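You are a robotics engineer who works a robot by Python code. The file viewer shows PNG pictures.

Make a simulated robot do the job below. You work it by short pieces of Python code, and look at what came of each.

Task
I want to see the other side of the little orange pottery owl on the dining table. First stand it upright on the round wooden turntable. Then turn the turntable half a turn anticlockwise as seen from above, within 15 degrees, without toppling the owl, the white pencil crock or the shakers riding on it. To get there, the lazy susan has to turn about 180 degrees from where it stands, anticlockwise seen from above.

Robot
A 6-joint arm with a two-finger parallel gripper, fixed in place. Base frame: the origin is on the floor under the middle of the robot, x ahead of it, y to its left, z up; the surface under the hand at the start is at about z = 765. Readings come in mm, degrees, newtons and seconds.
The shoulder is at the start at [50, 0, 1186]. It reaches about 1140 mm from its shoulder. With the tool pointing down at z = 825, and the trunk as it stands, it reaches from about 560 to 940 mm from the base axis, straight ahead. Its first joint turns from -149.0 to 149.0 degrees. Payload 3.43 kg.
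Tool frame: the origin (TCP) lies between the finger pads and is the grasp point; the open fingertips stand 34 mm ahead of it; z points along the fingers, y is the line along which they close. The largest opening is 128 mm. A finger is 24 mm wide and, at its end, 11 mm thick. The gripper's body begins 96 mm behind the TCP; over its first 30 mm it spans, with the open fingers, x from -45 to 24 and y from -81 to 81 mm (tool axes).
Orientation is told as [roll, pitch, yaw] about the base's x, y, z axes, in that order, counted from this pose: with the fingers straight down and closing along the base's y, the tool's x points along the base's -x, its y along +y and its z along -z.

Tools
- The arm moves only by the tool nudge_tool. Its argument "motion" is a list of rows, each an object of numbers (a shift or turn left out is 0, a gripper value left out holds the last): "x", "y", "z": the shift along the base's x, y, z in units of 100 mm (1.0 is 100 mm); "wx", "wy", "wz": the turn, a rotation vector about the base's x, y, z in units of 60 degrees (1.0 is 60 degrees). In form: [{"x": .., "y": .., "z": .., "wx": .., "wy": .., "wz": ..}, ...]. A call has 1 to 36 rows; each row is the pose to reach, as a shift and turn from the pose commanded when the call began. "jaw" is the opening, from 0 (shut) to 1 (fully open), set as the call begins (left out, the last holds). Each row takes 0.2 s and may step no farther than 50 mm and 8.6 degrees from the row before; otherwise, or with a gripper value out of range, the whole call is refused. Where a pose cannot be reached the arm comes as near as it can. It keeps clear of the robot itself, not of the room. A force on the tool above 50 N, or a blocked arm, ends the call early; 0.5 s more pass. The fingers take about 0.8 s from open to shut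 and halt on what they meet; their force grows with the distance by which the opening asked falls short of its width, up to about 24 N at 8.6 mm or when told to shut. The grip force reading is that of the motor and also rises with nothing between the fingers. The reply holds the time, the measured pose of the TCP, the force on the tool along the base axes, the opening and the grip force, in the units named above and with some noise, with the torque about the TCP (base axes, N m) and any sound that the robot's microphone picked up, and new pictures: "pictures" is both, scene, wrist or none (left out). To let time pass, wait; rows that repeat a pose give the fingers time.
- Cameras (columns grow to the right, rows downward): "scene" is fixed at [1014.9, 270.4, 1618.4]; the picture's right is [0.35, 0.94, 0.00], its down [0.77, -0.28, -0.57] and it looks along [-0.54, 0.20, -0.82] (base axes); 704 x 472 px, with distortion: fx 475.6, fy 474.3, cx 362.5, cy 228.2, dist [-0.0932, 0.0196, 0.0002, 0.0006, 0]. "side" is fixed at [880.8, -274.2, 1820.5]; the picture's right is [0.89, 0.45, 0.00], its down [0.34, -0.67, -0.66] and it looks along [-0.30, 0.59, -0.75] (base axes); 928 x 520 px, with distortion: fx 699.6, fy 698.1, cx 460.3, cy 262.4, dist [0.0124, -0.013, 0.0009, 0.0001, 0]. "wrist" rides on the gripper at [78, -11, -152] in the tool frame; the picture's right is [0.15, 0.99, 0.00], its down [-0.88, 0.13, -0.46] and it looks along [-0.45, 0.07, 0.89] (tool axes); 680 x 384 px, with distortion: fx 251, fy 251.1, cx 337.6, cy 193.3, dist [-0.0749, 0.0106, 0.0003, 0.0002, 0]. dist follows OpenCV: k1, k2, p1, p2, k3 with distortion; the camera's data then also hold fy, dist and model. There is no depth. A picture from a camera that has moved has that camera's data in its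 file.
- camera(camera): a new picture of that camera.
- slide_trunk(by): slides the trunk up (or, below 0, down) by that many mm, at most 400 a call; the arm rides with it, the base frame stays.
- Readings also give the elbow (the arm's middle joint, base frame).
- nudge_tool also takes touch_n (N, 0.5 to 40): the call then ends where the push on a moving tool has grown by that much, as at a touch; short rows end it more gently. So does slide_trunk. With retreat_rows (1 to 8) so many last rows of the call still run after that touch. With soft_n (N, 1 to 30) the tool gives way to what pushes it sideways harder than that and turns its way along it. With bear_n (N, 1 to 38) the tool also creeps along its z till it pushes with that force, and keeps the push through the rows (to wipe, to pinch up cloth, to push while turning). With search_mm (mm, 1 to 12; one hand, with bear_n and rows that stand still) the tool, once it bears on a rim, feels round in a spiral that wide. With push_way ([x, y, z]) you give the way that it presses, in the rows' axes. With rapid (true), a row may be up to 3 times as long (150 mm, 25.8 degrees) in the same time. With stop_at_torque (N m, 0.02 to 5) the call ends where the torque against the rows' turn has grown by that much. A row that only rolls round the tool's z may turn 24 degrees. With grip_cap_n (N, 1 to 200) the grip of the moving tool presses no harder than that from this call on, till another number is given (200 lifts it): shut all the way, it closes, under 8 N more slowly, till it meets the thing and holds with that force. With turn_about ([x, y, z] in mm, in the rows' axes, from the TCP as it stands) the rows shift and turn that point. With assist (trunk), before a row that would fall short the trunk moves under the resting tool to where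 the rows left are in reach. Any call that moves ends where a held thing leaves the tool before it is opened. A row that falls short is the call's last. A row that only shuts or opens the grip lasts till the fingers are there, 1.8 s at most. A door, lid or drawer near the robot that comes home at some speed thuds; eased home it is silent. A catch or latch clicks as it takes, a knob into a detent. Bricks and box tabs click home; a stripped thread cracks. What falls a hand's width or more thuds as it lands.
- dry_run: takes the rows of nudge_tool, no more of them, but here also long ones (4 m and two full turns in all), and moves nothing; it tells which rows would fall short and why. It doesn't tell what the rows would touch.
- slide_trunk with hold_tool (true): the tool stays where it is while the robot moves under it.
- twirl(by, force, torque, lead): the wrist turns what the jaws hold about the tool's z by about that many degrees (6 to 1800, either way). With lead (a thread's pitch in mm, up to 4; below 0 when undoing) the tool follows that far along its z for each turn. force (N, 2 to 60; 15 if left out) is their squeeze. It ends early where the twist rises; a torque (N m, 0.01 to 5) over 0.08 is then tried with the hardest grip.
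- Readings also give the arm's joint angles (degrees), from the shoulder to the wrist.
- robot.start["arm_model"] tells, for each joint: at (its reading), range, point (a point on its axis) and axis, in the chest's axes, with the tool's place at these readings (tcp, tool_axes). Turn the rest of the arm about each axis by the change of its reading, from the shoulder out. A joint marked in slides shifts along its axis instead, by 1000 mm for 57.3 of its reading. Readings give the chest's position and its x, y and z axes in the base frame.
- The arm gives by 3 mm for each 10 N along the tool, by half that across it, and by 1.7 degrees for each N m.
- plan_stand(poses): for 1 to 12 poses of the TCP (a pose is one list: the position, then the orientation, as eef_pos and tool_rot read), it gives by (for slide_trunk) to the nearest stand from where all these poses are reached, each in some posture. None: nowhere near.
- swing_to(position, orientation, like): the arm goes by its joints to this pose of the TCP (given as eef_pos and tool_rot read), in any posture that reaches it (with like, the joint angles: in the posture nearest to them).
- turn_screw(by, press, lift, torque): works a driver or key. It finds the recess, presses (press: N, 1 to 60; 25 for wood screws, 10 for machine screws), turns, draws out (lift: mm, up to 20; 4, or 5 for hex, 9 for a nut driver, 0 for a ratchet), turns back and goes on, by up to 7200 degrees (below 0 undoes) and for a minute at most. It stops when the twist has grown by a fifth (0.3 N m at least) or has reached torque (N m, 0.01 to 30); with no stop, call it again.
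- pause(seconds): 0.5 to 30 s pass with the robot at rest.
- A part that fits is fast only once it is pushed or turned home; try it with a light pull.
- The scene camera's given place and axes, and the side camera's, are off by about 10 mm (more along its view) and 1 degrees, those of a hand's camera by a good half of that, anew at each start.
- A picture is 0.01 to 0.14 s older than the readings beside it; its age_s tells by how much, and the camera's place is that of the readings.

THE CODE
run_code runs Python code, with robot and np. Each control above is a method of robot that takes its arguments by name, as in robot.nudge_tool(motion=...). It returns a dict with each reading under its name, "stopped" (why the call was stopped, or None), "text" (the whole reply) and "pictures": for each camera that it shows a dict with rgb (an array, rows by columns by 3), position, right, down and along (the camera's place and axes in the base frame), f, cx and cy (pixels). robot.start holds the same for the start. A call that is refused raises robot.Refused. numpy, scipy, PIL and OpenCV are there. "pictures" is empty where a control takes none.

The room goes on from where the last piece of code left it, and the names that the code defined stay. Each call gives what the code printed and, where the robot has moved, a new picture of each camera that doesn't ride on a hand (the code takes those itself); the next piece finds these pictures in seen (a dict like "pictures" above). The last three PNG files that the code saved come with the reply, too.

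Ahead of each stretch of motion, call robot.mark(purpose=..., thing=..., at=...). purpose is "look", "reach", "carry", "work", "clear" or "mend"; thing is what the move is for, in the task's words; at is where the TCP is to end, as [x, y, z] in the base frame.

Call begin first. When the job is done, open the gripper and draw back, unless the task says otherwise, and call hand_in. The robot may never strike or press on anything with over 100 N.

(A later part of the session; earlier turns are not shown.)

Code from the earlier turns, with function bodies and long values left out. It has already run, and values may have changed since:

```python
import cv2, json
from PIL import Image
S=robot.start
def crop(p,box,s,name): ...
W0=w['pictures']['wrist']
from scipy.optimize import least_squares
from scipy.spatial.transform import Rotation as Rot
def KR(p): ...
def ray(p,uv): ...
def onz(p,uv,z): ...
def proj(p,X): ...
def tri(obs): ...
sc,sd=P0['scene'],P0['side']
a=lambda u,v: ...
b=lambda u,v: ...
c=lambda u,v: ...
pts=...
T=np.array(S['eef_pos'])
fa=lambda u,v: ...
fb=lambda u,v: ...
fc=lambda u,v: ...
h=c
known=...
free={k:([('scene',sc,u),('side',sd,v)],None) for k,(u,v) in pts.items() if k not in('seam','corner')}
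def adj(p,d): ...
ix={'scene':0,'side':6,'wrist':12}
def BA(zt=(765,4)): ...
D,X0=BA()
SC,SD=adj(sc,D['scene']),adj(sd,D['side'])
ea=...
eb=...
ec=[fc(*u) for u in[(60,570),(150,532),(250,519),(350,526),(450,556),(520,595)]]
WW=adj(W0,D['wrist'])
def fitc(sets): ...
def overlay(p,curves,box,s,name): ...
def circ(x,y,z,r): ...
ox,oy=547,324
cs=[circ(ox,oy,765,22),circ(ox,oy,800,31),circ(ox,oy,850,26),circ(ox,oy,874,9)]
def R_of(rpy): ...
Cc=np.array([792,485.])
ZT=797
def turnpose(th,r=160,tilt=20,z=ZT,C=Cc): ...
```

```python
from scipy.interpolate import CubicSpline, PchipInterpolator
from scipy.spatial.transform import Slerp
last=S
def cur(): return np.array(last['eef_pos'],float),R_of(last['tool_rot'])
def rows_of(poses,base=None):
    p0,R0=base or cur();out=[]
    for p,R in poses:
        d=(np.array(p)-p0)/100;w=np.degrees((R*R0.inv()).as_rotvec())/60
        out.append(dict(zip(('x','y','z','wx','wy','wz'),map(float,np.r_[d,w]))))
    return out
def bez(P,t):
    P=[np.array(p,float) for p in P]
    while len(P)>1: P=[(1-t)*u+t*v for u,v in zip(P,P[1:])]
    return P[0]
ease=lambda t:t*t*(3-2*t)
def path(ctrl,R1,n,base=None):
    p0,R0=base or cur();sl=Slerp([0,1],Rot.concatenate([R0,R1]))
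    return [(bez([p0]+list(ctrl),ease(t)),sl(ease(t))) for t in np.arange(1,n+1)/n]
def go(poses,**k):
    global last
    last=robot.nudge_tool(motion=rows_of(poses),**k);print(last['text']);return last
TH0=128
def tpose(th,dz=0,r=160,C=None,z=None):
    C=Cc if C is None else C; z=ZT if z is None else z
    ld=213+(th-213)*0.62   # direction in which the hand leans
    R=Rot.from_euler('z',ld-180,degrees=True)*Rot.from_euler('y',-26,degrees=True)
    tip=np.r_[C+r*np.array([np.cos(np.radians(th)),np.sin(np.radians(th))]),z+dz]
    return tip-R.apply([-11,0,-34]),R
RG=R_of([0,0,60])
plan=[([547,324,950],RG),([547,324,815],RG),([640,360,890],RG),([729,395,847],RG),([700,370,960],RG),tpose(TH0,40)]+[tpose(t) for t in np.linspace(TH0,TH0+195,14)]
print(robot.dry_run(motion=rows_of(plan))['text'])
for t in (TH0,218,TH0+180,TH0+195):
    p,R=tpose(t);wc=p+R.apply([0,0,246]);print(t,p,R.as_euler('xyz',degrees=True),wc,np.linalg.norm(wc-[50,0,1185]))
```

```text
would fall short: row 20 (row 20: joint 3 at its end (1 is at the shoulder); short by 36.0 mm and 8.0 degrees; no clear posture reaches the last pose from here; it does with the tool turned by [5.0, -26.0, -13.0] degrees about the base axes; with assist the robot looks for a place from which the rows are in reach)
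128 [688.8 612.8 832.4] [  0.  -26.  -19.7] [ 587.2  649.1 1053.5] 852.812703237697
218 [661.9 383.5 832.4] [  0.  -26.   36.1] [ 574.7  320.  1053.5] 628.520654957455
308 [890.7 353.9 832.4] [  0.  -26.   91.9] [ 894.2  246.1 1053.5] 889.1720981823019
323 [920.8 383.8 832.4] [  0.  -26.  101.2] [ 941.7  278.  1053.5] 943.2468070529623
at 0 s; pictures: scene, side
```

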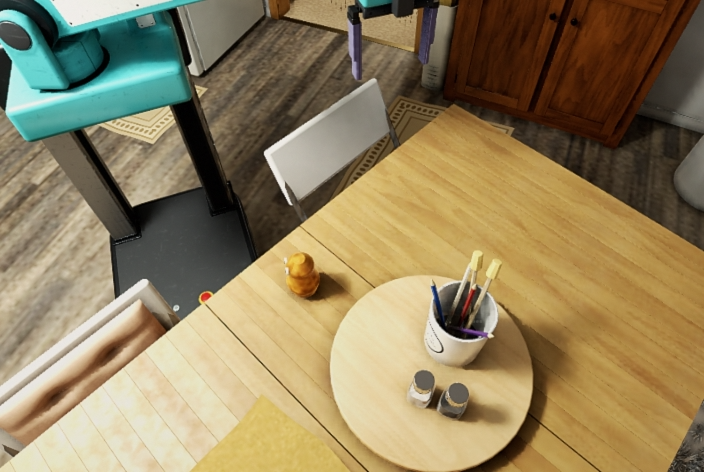

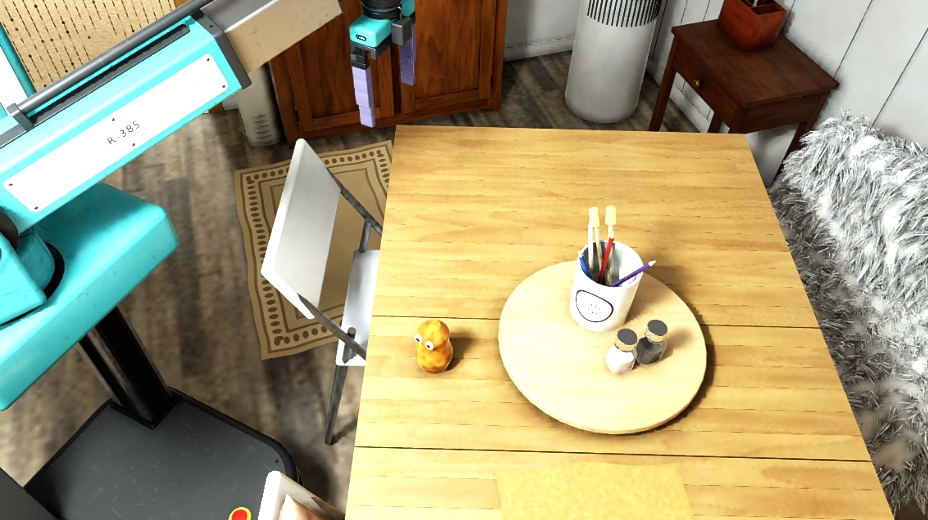

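```python
robot.mark(purpose='reach',thing='orange pottery owl',at=[547,324,815])
r=go(path([[470,430,1070],[547,324,1000],[547,324,940]],RG,14),jaw=0.8,pictures='wrist')
W1=r['pictures']['wrist'];R1=r
overlay(adj(W1,D['wrist']),[circ(ox,oy,800,33),circ(ox,oy,850,26),circ(ox,oy,874,9),circ(*Cc,ZT,180)],(0,0,680,384),2.5,'c.png')
```

```text
Traceback (most recent call last):
  File "code7", line 3, in <module>
    r=go(path([[470,430,1070],[547,324,1000],[547,324,940]],RG,14),jaw=0.8,pictures='wrist')
  File "code6", line 22, in go
    last=robot.nudge_tool(motion=rows_of(poses),**k);print(last['text']);return last
Refused: row 5 steps farther than a row can; nothing moved
at 0 s; pictures: scene, side
```

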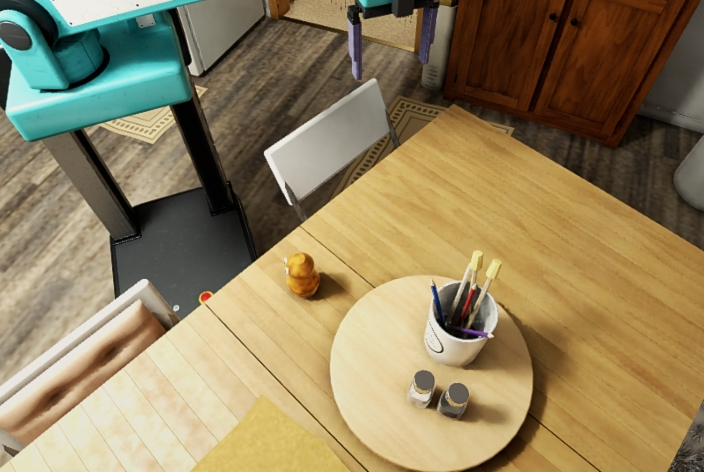

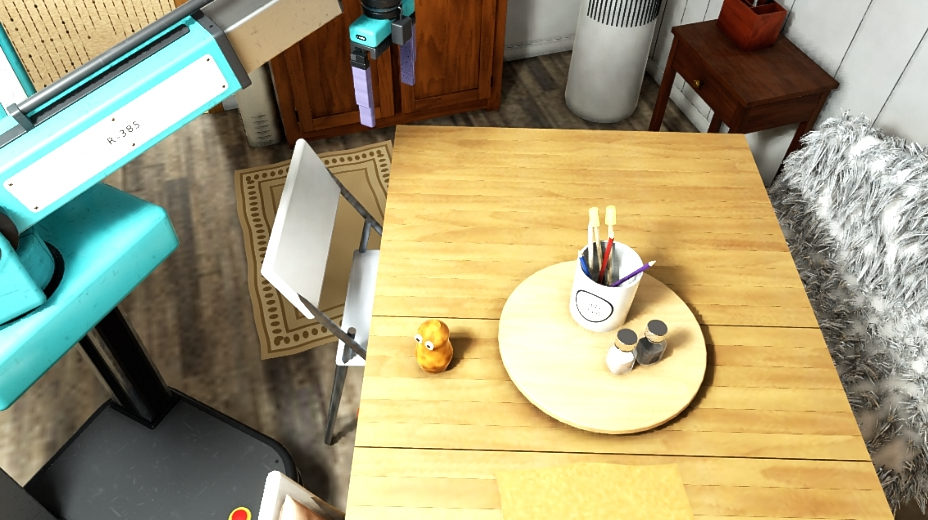

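```python
def path(ctrl,R1,n,base=None):
    p0,R0=base or cur();sl=Slerp([0,1],Rot.concatenate([R0,R1]))
    tt=np.linspace(0,1,200);Q=np.array([bez([p0]+list(ctrl),t) for t in tt]);s=np.r_[0,np.cumsum(np.linalg.norm(np.diff(Q,axis=0),axis=1))];s/=s[-1]
    return [(bez([p0]+list(ctrl),np.interp(ease(t),s,tt)),sl(min(1,ease(t)))) for t in np.arange(1,n+1)/n]
robot.mark(purpose='reach',thing='orange pottery owl',at=[547,324,940])
r=go(path([[470,430,1070],[547,324,1000],[547,324,940]],RG,14),jaw=0.8,pictures='wrist')
W1=r['pictures']['wrist'];R1=r
overlay(adj(W1,D['wrist']),[circ(ox,oy,800,33),circ(ox,oy,850,26),circ(ox,oy,874,9),circ(*Cc,ZT,180)],(0,0,680,384),2.5,'c.png')
```

```text
clock: 3.2
eef_pos: [546.0, 324.6, 939.7]
tool_rot: [0.1, -0.1, 59.8]
contact_force: [0.5, 0.4, 0.0]
moment: [-0.07, 0.03, 0.0]
grip_width: 102.1
finger_force: 0.1
joint angles: [-33.1, 90.0, 0.0, 4.2, 0.1, -90.0, -26.7]
elbow: [463.8, 269.8, 1187.9]
joints allow a turn about the tool's z of: [200.0, -140.0]
trunk travel left (down, up): [-661.0, 49.0]
chest position: [0.0, -0.4, 1184.9]
chest axes: [[1.0, -0.0002, 0.0], [0.0002, 1.0, 0.0], [0.0, 0.0, 1.0]]
at 3 s; pictures: scene, side, c.png
```

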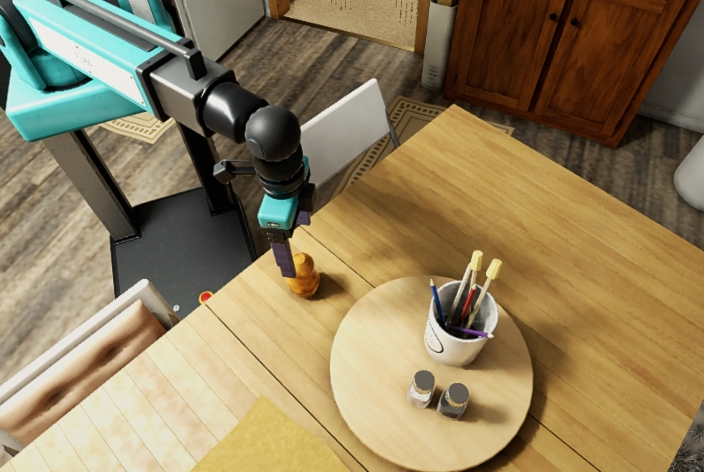

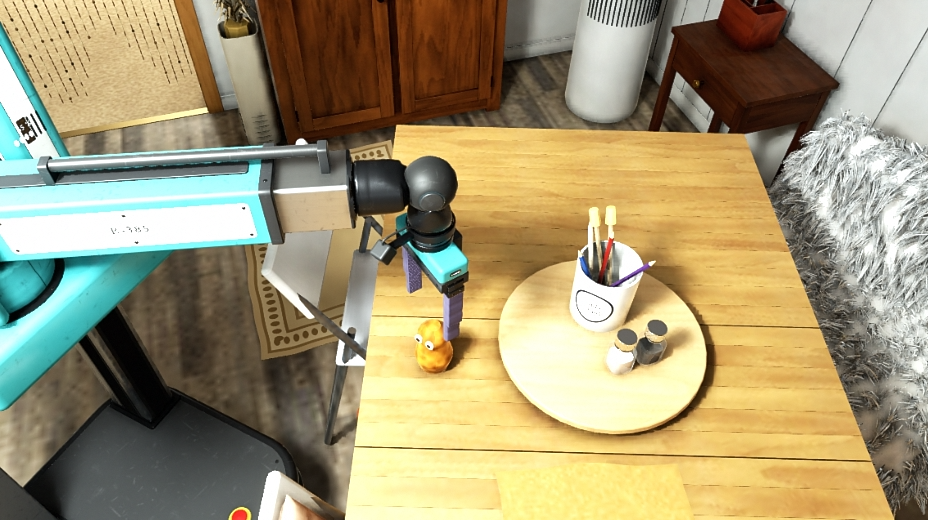

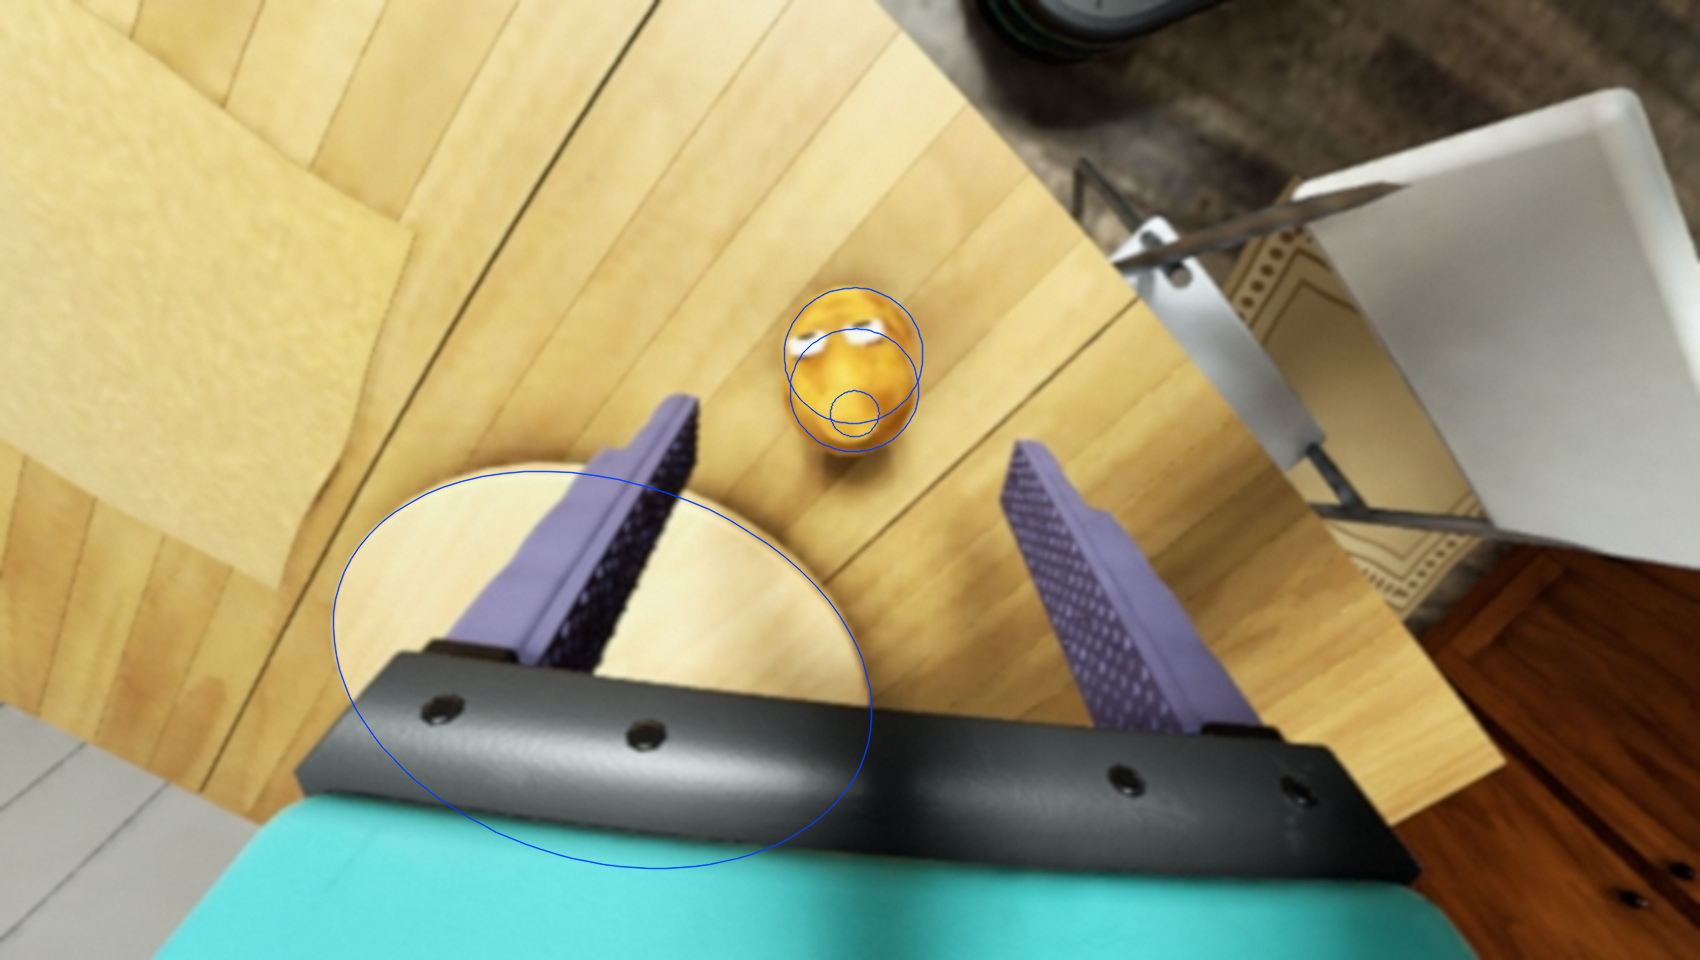

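```python
seen1=seen
robot.mark(purpose='reach',thing='orange pottery owl',at=[548,324,812])
go(path([[548,324,812]],RG,7))
r=go([cur()],jaw=0,grip_cap_n=15,pictures='wrist')
W2=r['pictures']['wrist'];R2=r
overlay(adj(W2,D['wrist']),[circ(548,324,800,33),circ(548,324,850,26),circ(548,324,874,9),circ(*Cc,ZT,180)],(0,0,680,384),2.5,'c.png')
```

```text
clock: 4.9
eef_pos: [550.4, 322.1, 811.7]
tool_rot: [0.0, 0.2, 60.2]
contact_force: [-0.6, -0.9, 0.1]
moment: [-0.02, 0.03, 0.0]
grip_width: 102.1
finger_force: 0.1
joint angles: [-32.8, 77.8, 0.0, 5.1, 0.1, -78.0, -27.5]
elbow: [469.2, 268.5, 1078.9]
joints allow a turn about the tool's z of: [200.0, -140.0]
trunk travel left (down, up): [-661.0, 49.0]
chest position: [-0.1, -0.3, 1184.9]
chest axes: [[1.0, -0.0002, 0.0], [0.0002, 1.0, 0.0], [0.0, 0.0, 1.0]]
clock: 6.9
eef_pos: [550.5, 322.0, 811.5]
tool_rot: [-0.1, 0.2, 60.3]
contact_force: [-1.4, 1.3, 0.1]
mean force: [-0.23, 0.08, 0.02]
moment: [0.02, 0.03, -0.01]
grip_width: 66.1
finger_force: 13.3
joint angles: [-32.8, 77.8, 0.0, 5.1, -0.1, -77.8, -27.4]
elbow: [467.1, 271.4, 1078.5]
joints allow a turn about the tool's z of: [200.0, -140.0]
trunk travel left (down, up): [-661.0, 49.0]
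chest position: [-0.2, -0.3, 1184.9]
chest axes: [[1.0, -0.0001, 0.0002], [0.0001, 1.0, -0.0001], [-0.0002, 0.0001, 1.0]]
at 7 s; pictures: scene, side, c.png
```

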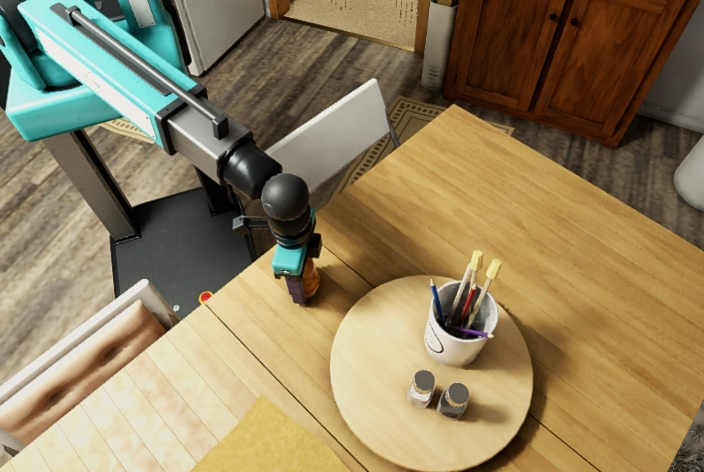

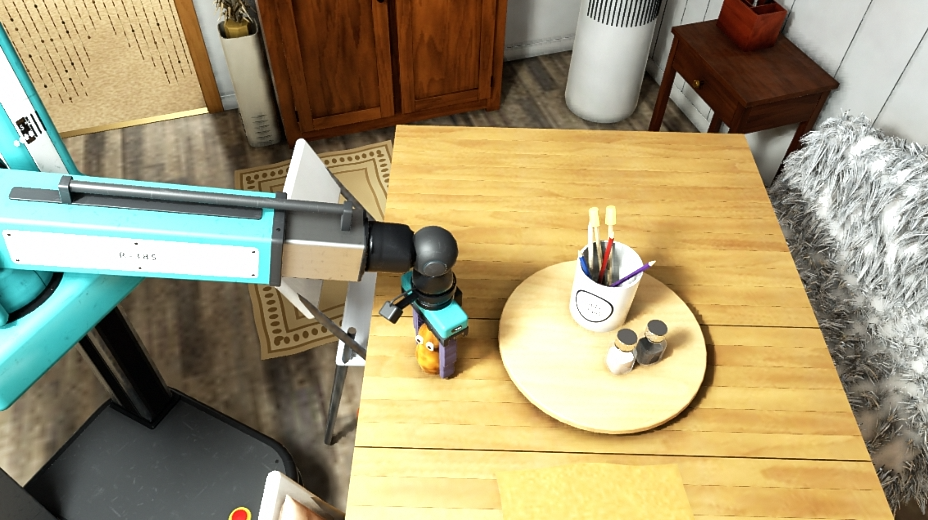

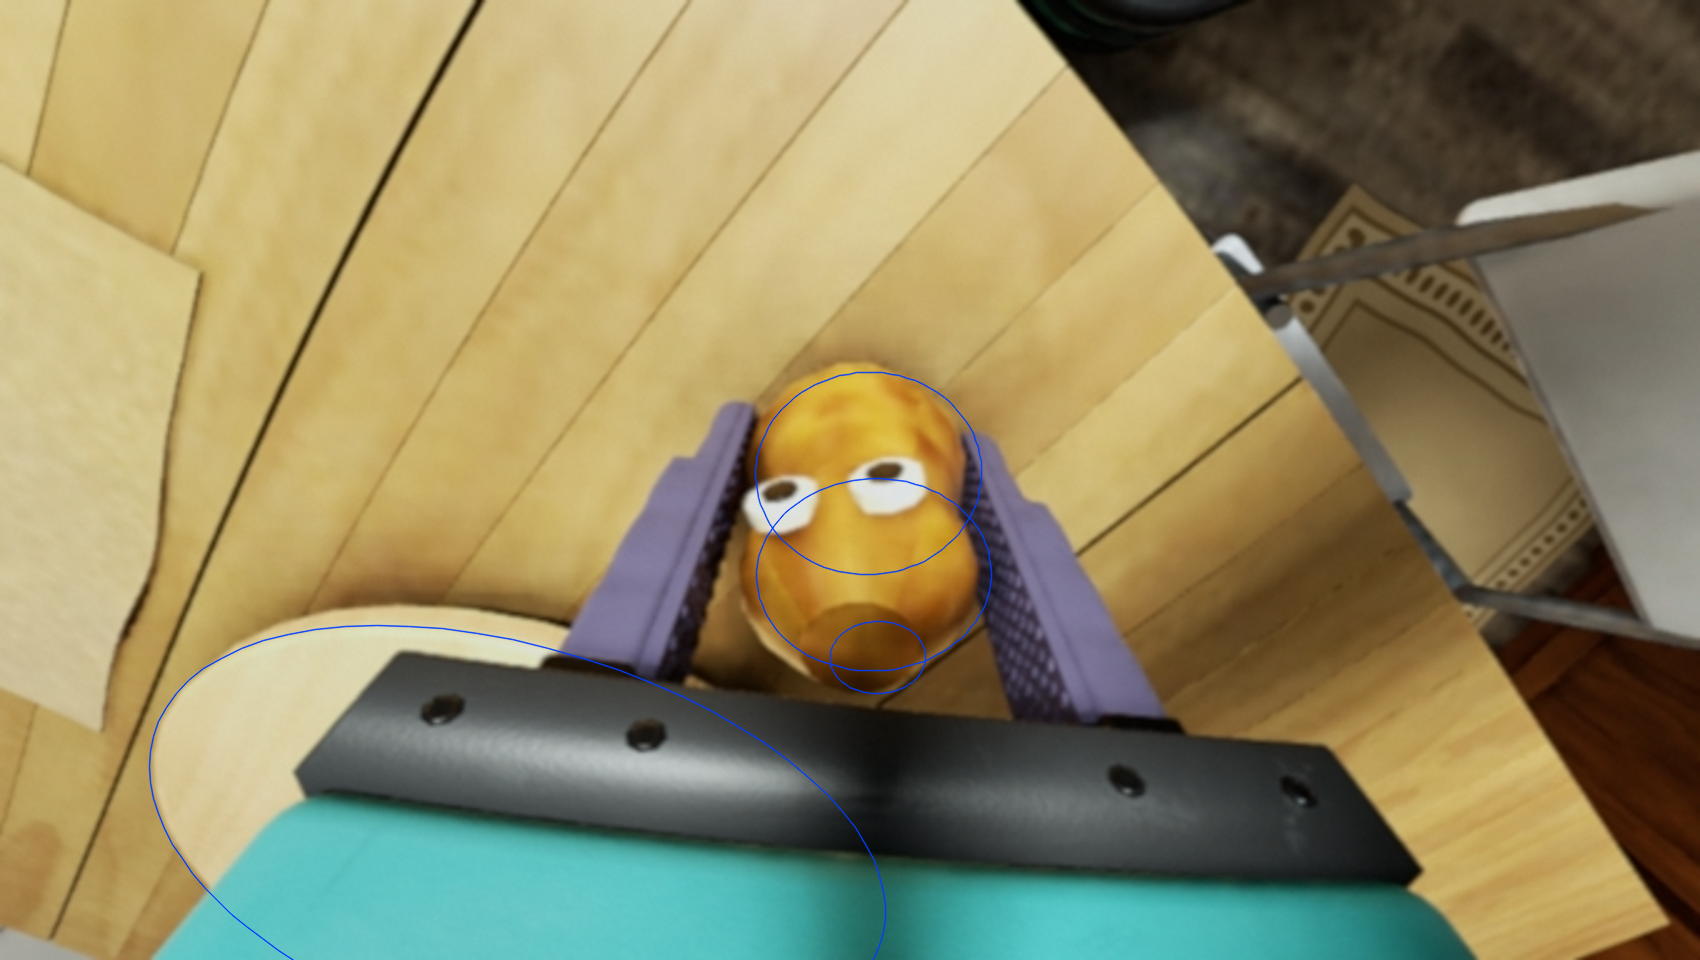

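```python
robot.mark(purpose='carry',thing='orange pottery owl',at=[729,395,845])
r=go(path([[550,322,925],[715,389,925],[729,395,862]],RG,14),pictures='wrist')
W3=r['pictures']['wrist'];R3=r
overlay(adj(W3,D['wrist']),[circ(*Cc,ZT,180)],(0,0,680,384),2.5,'c.png')
```

```text
clock: 10.0
eef_pos: [729.1, 396.0, 862.7]
tool_rot: [-0.1, 0.3, 59.6]
contact_force: [0.3, 0.3, -2.8]
moment: [-0.04, 0.01, -0.01]
grip_width: 66.1
finger_force: 13.4
joint angles: [-30.3, 84.4, 0.0, 15.5, -0.1, -84.5, -29.4]
elbow: [646.4, 345.7, 1117.6]
joints allow a turn about the tool's z of: [200.0, -140.0]
trunk travel left (down, up): [-661.0, 49.0]
chest position: [0.1, -0.2, 1184.9]
chest axes: [[1.0, -0.0001, -0.0001], [0.0001, 1.0, -0.0001], [0.0001, 0.0001, 1.0]]
at 10 s; pictures: scene, side, c.png
```

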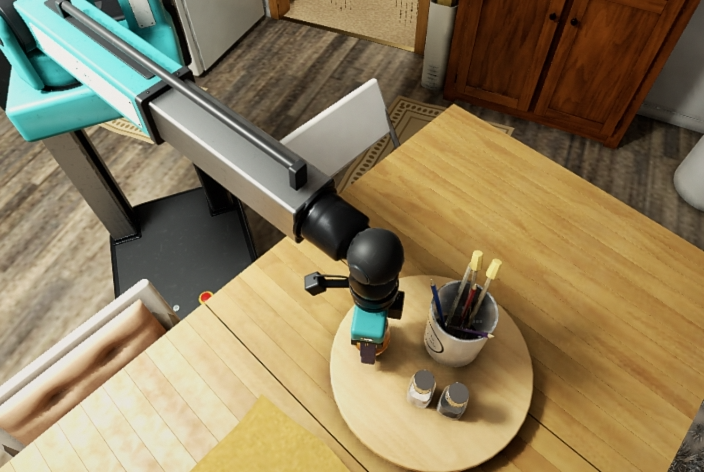

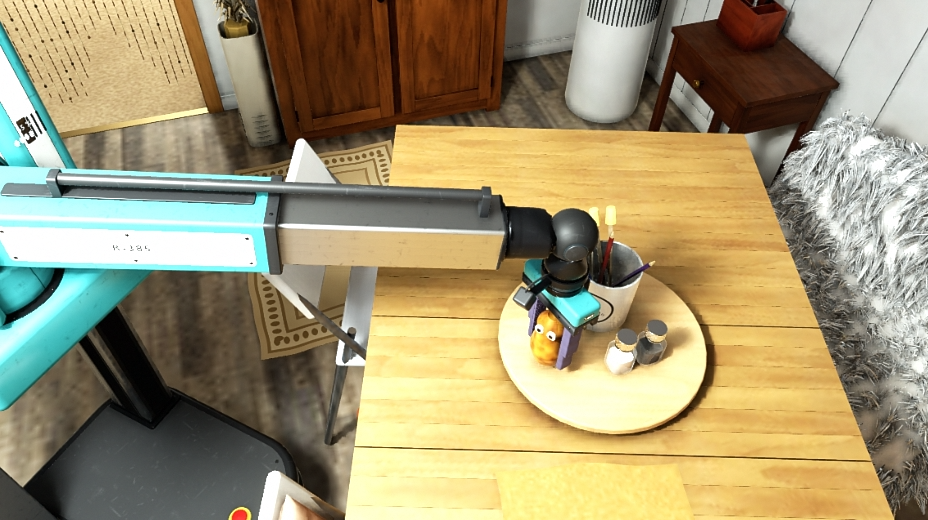

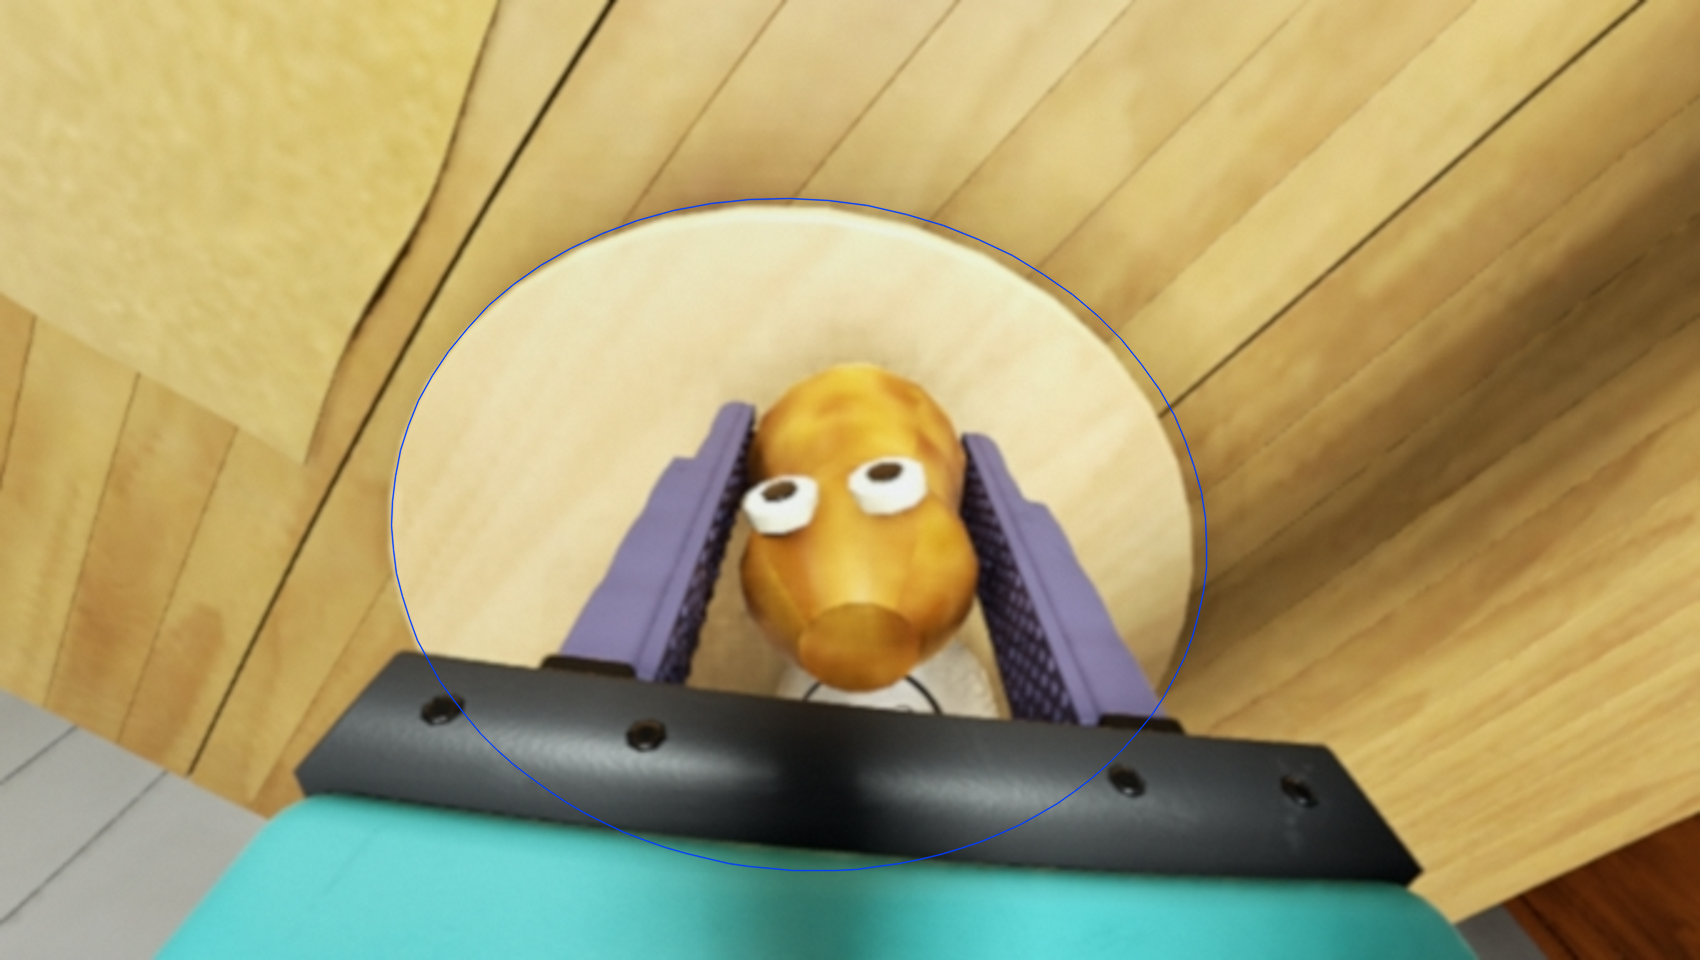

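```python
robot.mark(purpose='carry',thing='orange pottery owl',at=[729,396,842])
p0,Rr=cur()
dzs=np.r_[4,8,np.arange(11,32,2.)]
r=go([(p0-[0,0,d],Rr) for d in dzs],touch_n=3,pictures='wrist')
W4=r['pictures']['wrist'];R4=r
overlay(adj(W4,D['wrist']),[],(0,0,680,384),2.5,'c.png')
```

```text
clock: 12.3
eef_pos: [727.6, 396.7, 846.6]
tool_rot: [-0.1, 0.3, 59.6]
contact_force: [-0.1, 0.5, -2.3]
moment: [0.01, -0.01, 0.03]
grip_width: 66.1
finger_force: 12.8
joint angles: [-30.4, 83.1, 0.0, 15.5, -0.1, -83.3, -29.3]
elbow: [641.6, 347.1, 1102.4]
joints allow a turn about the tool's z of: [200.0, -140.0]
trunk travel left (down, up): [-661.0, 49.0]
chest position: [0.0, -0.3, 1184.9]
chest axes: [[1.0, -0.0001, 0.0], [0.0001, 1.0, -0.0001], [0.0, 0.0001, 1.0]]
stopped in row 9: the force on the tool changed by as much as was asked; the commanded pose now lies on the row's line, as far along as the tool got
at 12 s; pictures: scene, side, c.png
```

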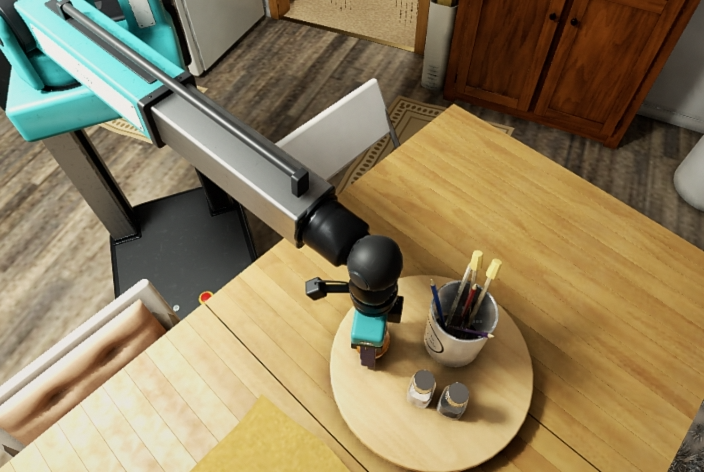

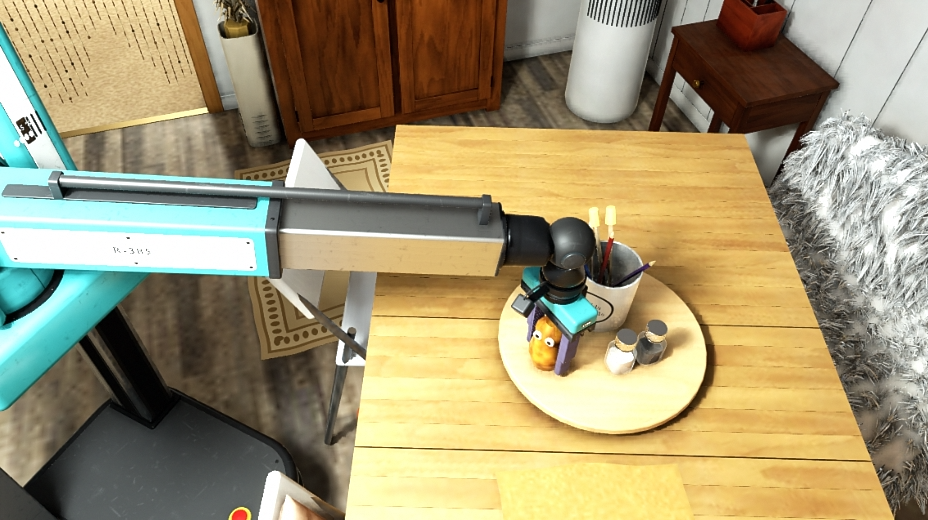

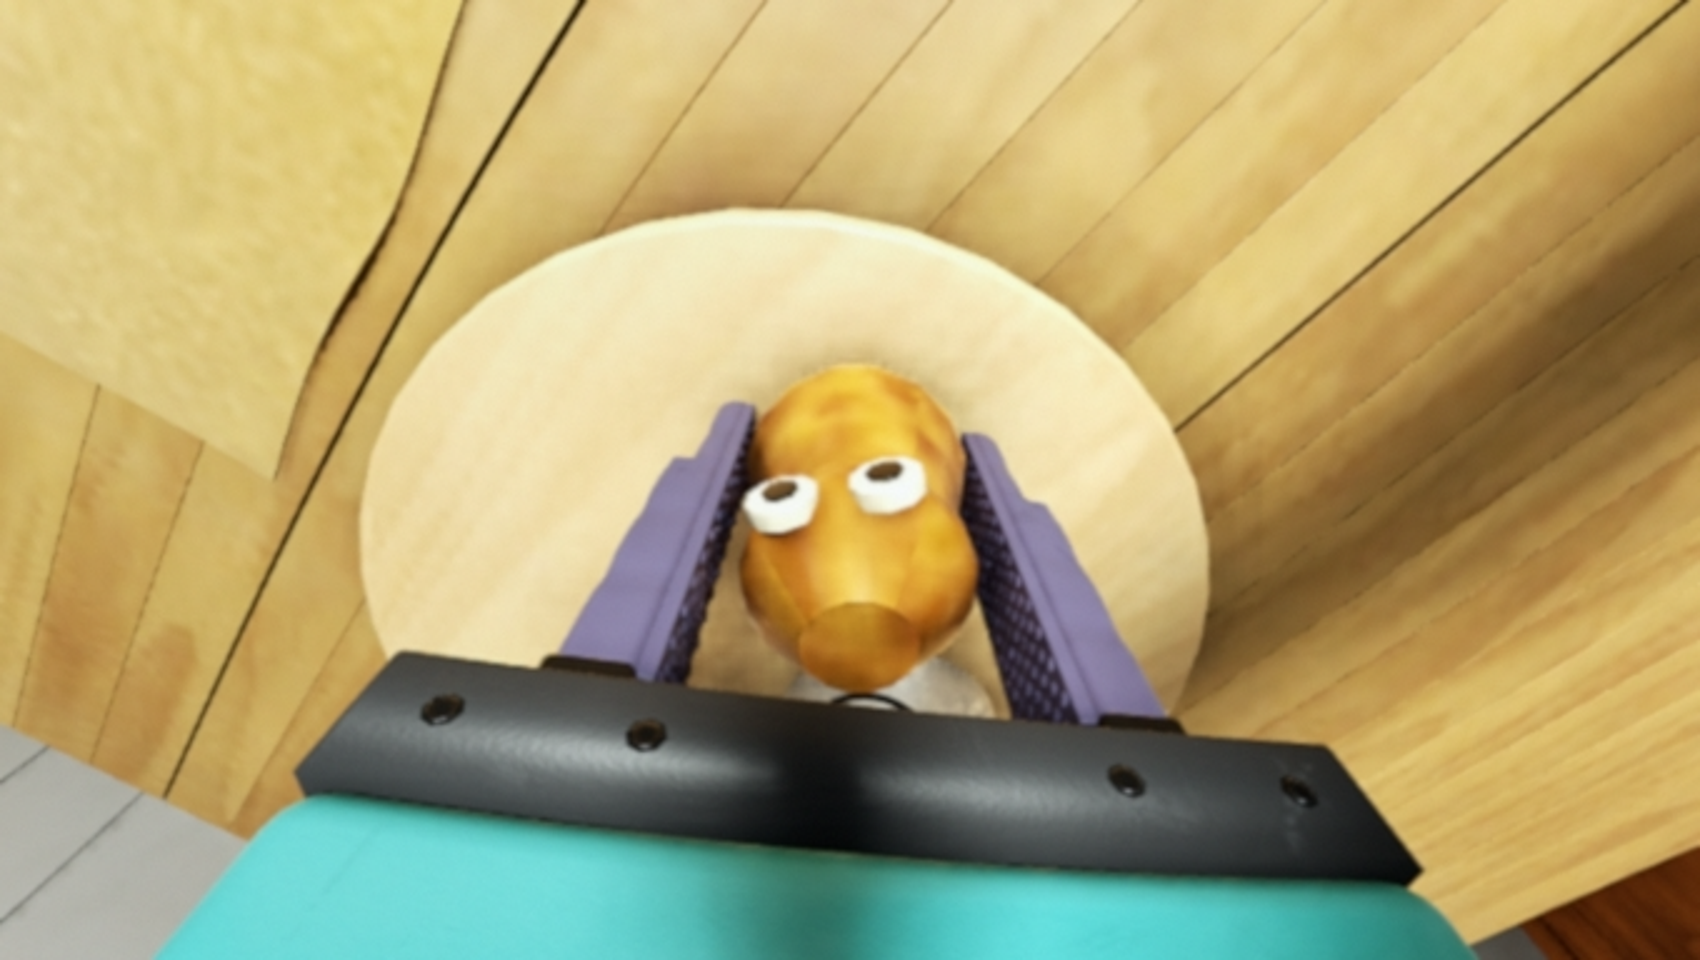

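```python
e=lambda u,v:(u/2.5-.5,v/2.5-.5)
e1=[e(*u) for u in[(335,640),(345,570),(400,508),(480,475),(560,471),(720,514),(790,558),(840,615),(868,690)]]
e3=[e(*u) for u in[(410,640),(389,540),(405,435),(470,328),(560,262),(670,226),(790,220),(920,238),(1040,288),(1130,368),(1182,465),(1191,560),(1170,670)]]
e4=[e(*u) for u in[(380,640),(359,525),(385,415),(470,310),(600,241),(780,223),(930,245),(1060,304),(1160,400),(1209,540),(1195,660)]]
free['mat'][0].extend([('wrist',W1,e(416,232)),('wrist',W2,e(201,271))])
free['seam'][0].extend([('wrist',W1,e(1137,298)),('wrist',W2,e(1302,376))])
free['corner'][0].extend([('wrist',W1,e(1505,763)),('wrist',W2,e(1671,923))])
free['mat2']=([('side',sd,h(1352,927)),('wrist',W1,e(277,590)),('wrist',W2,e(101,732)),('wrist',W3,e(304,464)),('wrist',W4,e(274,479))],'t')
free['seam2far']=([('side',sd,h(1738,921)),('wrist',W1,e(202,793)),('wrist',W3,e(189,775)),('wrist',W4,e(166,797))],'t')
sets=[('scene',sc,ea),('side',sd,eb),('wrist',W0,ec),('wrist',W1,e1),('wrist',W3,e3),('wrist',W4,e4)]
keys=list(free)
x0=np.r_[D['scene'],D['side'],D['wrist'],765,792,485,798,180,np.concatenate([tri([(adj(p,D[n]),u) for n,p,u in free[k][0]])[0] for k in keys])]
def res(x):
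    A=lambda n,p:adj(p,x[ix[n]:ix[n]+6])
    r=list(x[:18]/np.array([7,7,12,.7,.7,.7]*2+[4,4,6,.4,.4,.4]));r.append((x[18]-765)/4)
    for n,p,u,X in known: r+=list((proj(A(n,p),X)[0]-u)/.7)
    for i,k in enumerate(keys):
        X=x[23+3*i:26+3*i]
        for n,p,u in free[k][0]: r+=list((proj(A(n,p),X)[0]-u)/(2 if 'chair' in k else .8))
        if free[k][1]=='t': r.append((X[2]-x[18])/(2 if 'mat' in k else .7))
    for n,p,E in sets: r+=list((np.linalg.norm(onz(A(n,p),E,x[21])[:,:2]-x[19:21],axis=1)-x[22])/1.5)
    return np.array(r)
s=least_squares(res,x0,loss='soft_l1');Cv=np.sqrt(np.diag(np.linalg.inv(s.jac.T@s.jac)))
print(s.cost,len(s.fun),s.x[:18].reshape(3,6),s.x[18:23],Cv[18:23])
D={n:s.x[i:i+6] for n,i in ix.items()};X0={k:s.x[23+3*i:26+3*i] for i,k in enumerate(keys)};print(X0)
TT=s.x[19:23]
```

```text
39.84108642734012 225 [[ 1.5  3.4 -8.6 -0.3 -0.4 -0.5]
 [ 2.3  1.5  7.7  0.1 -0.8  0.6]
 [-2.6 -5.6 -2.8  0.5  0.5 -0. ]] [762.6 797.  488.5 794.4 181.9] [1.4 0.8 0.8 1.3 0.5]
{'salt': array([841.3, 442.5, 881.6]), 'pep': array([879.6, 483.5, 880.9]), 'purple': array([839.2, 548.5, 959.8]), 'blue': array([723.6, 500. , 973.5]), 'br1': array([716.3, 580.7, 993.8]), 'br2': array([738.9, 602.9, 989.6]), 'eyeL': array([532.2, 299.6, 852.1]), 'eyeR': array([554.9, 296.1, 851.9]), 'owltop': array([551.2, 325.4, 872.4]), 'corner': array([152.9, 869.7, 762.7]), 'seam': array([400.2, 358.6, 762.7]), 'seam2': array([513.3, 122.5, 762.4]), 'mat': array([732.3, 187.4, 763.3]), 'estop': array([208.8,  49.5, 282.9]), 'chair1': array([173.7, 341.2, 785.8]), 'chair2': array([  2.9, 696.4, 786.3]), 'mat2': array([983.1, 332.3, 764.4]), 'seam2far': array([1257.9,  480.8,  762.2])}
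at 12 s; pictures: none, as the robot has not moved
```

```python
robot.mark(purpose='carry',thing='orange pottery owl',at=[728,397,844])
p0,Rr=cur()
r=go([(p0-[0,0,d],Rr) for d in (0.8,1.5,2.0)])
```

```text
clock: 13.1
eef_pos: [727.7, 396.7, 846.6]
tool_rot: [-0.2, 0.3, 59.6]
contact_force: [0.6, -0.5, 2.9]
moment: [0.03, 0.02, -0.01]
grip_width: 66.1
finger_force: 13.4
joint angles: [-30.4, 83.1, 0.0, 15.6, -0.1, -83.3, -29.3]
elbow: [641.6, 347.1, 1102.4]
joints allow a turn about the tool's z of: [200.0, -140.0]
trunk travel left (down, up): [-661.0, 49.0]
chest position: [-0.2, -0.4, 1185.0]
chest axes: [[1.0, -0.0001, 0.0002], [0.0001, 1.0, 0.0], [-0.0002, 0.0, 1.0]]
at 13 s; pictures: scene, side
```

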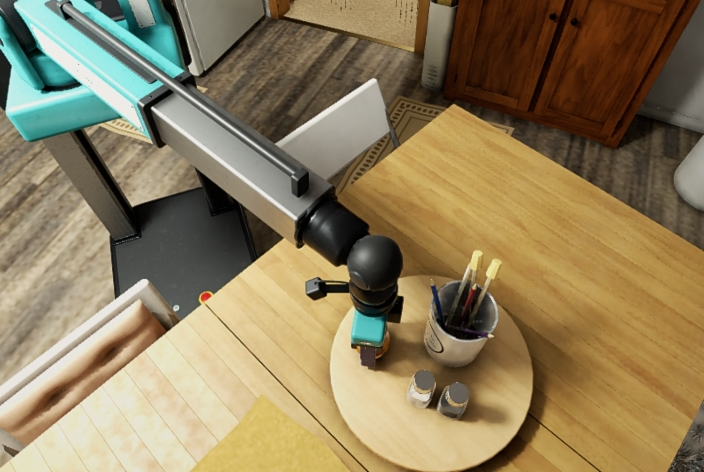

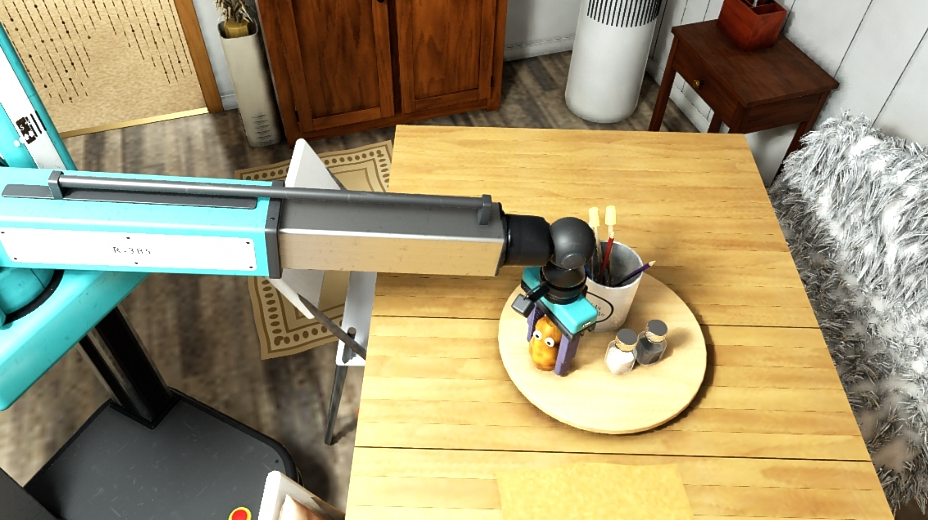

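```python
SC,SD=adj(sc,D['scene']),adj(sd,D['side'])
Cc=np.array([796.,487.5]);ZT=797.5
ck=tri([(SC,a(819,365)),(SD,b(885,296))])[0];print('crock',ck)
def seg(A,B,r,n=25): return [(*p,r) for p in np.linspace(A,B,n)]
OB={'owl':seg([728,397,830],[728,397,876],34,5),'salt':seg([841,442,810],[841,442,865],26,4),'pep':seg([880,483,810],[880,483,865],26,4),
    'crock':[(*q,3) for z in np.linspace(ZT,ck[2],8) for q in circ(ck[0],ck[1],z,53)[::3]]}
for k,rr in(('blue',5),('purple',5),('br1',10),('br2',10)): OB[k]=seg([ck[0],ck[1],830],X0[k],rr)
OB={k:np.array(v) for k,v in OB.items()}
F=np.diag([-1,1,-1.])
def clear(p,R,w,turn=0):
    out={}
    wc=p+R.apply([0,0,246]);sh=np.array([50,0,1185.]);u=(wc-sh)/np.linalg.norm(wc-sh);L=np.linalg.norm(wc-sh)
    for k,O in OB.items():
        X=Rot.from_euler('z',turn,degrees=True).apply(O[:,:3]-[*Cc,0])+[*Cc,0]
        Y=R.inv().apply(X-p)@F
        box=lambda lo,hi:np.linalg.norm(np.maximum(0,np.maximum(np.array(lo)-Y,Y-np.array(hi))),axis=1)
        ds=[box([-12,w/2,-96],[12,w/2+19,34]),box([-12,-w/2-19,-96],[12,-w/2,34]),box([-28,-68,-155],[28,68,-96]),box([-50,-22,-170],[0,22,-96]),
            np.hypot(np.maximum(0,np.hypot(Y[:,0],Y[:,1])-42),np.maximum(0,np.maximum(Y[:,2]+150,-246-Y[:,2]))),np.linalg.norm(X-wc,axis=1)-44,np.linalg.norm(Y-[82,-11,-158],axis=1)-28]
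        t=np.clip((X-sh)@u,0,L-90);ds.append(np.linalg.norm(X-sh-t[:,None]*u,axis=1)-62)
        t=np.clip((X-sh)@u,0,L);ds.append(np.linalg.norm(X-sh-t[:,None]*u,axis=1)-42)
        ds=np.array(ds)-O[:,3];out[k]=(round(ds.min()),int(ds.min(1).argmin()))
    return sorted(out.items(),key=lambda kv:kv[1])[:2],round(L)
def tpose(th,dz=0,r=162):
    ld=213+(th-213)*0.56
    R=Rot.from_euler('z',ld-180,degrees=True)*Rot.from_euler('y',-26,degrees=True)
    tip=np.r_[Cc+r*np.array([np.cos(np.radians(th)),np.sin(np.radians(th))]),ZT+dz]
    return tip-R.apply([-11,0,-34]),R
TH0=122
for t in list(range(0,181,30))+[186]: print(t,tpose(TH0+t)[0],clear(*tpose(TH0+t),0,t))
pa=path([[712,372,900],[690,360,965],[640,385,965]],R_of([0,-6,52]),8)
print('retreat')
for p,R in pa: print(p,clear(p,R,102))
pe,Re=tpose(TH0,14)
pb=path([[560,440,965],[570,660,930],[675,645,880],pe],Re,16,base=pa[-1])
print('approach')
for p,R in pb: print(p,clear(p,R,30))
print(robot.dry_run(motion=rows_of(pa[1::2]+pb[1::2]+[tpose(TH0+t) for t in range(0,187,31)]))['text'])
```

```text
crock [773.2 541.1 924.1]
0 [705.4 626.4 832.9] ([('crock', (23, 1)), ('br1', (36, 3))], 871)
30 [647.9 563.7 832.9] ([('crock', (24, 1)), ('br1', (40, 3))], 760)
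60 [629.3 480.5 832.9] ([('crock', (28, 1)), ('br2', (44, 3))], 669)
90 [654.4 399.  832.9] ([('crock', (29, 0)), ('br2', (43, 3))], 630)
120 [716.7 340.7 832.9] ([('crock', (26, 0)), ('br2', (39, 3))], 663)
150 [799.6 321.  832.9] ([('crock', (23, 0)), ('br2', (35, 3))], 752)
180 [881.2 345.1 832.9] ([('crock', (23, 0)), ('br2', (30, 3))], 862)
186 [895.4 354.8 832.9] ([('crock', (23, 0)), ('br2', (29, 3))], 884)
retreat
[725.9 393.9 852.8] ([('owl', (17, 1)), ('blue', (47, 3))], 787)
[720.7 387.2 869.3] ([('owl', (16, 1)), ('blue', (55, 3))], 775)
[712.4 379.4 892.9] ([('owl', (15, 1)), ('blue', (66, 3))], 758)
[700.2 373.1 919.6] ([('owl', (14, 1)), ('blue', (85, 3))], 739)
[683.3 371.3 944.2] ([('owl', (22, 1)), ('blue', (107, 3))], 718)
[662.9 375.4 959.9] ([('owl', (33, 1)), ('blue', (122, 0))], 699)
[646.3 382.  964.6] ([('owl', (39, 1)), ('blue', (130, 0))], 685)
[640. 385. 965.] ([('owl', (40, 1)), ('blue', (133, 3))], 681)
approach
[636.7 387.4 965. ] ([('owl', (47, 1)), ('blue', (126, 0))], 678)
[628.2 395.2 964.7] ([('owl', (52, 1)), ('blue', (125, 1))], 672)
[617.2 409.2 963.6] ([('owl', (59, 1)), ('blue', (122, 1))], 667)
[606.4 429.6 961.3] ([('owl', (69, 1)), ('blue', (118, 1))], 665)
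[597.8 455.5 957.5] ([('owl', (81, 1)), ('blue', (112, 1))], 669)
[592.7 485.2 952. ] ([('owl', (96, 1)), ('blue', (107, 1))], 680)
[591.9 517.2 944.7] ([('crock', (101, 1)), ('blue', (106, 1))], 698)
[596.1 549.5 935.4] ([('crock', (92, 1)), ('br1', (103, 3))], 723)
[605.7 579.9 924.1] ([('crock', (85, 1)), ('br1', (89, 3))], 751)
[620.8 605.7 910.8] ([('br1', (74, 3)), ('crock', (75, 1))], 782)
[640.5 623.9 896. ] ([('br1', (61, 3)), ('crock', (64, 1))], 811)
[661.6 632.9 881.1] ([('br1', (49, 3)), ('crock', (51, 1))], 835)
[680.5 634.2 867.7] ([('crock', (38, 1)), ('br1', (40, 3))], 852)
[694.5 631.4 856.9] ([('crock', (25, 1)), ('br1', (35, 3))], 862)
[702.7 627.9 849.6] ([('crock', (20, 1)), ('br1', (32, 3))], 867)
[705.4 626.4 846.9] ([('crock', (16, 1)), ('br1', (31, 3))], 869)
every row is in reach
at 13 s; pictures: scene, side
```

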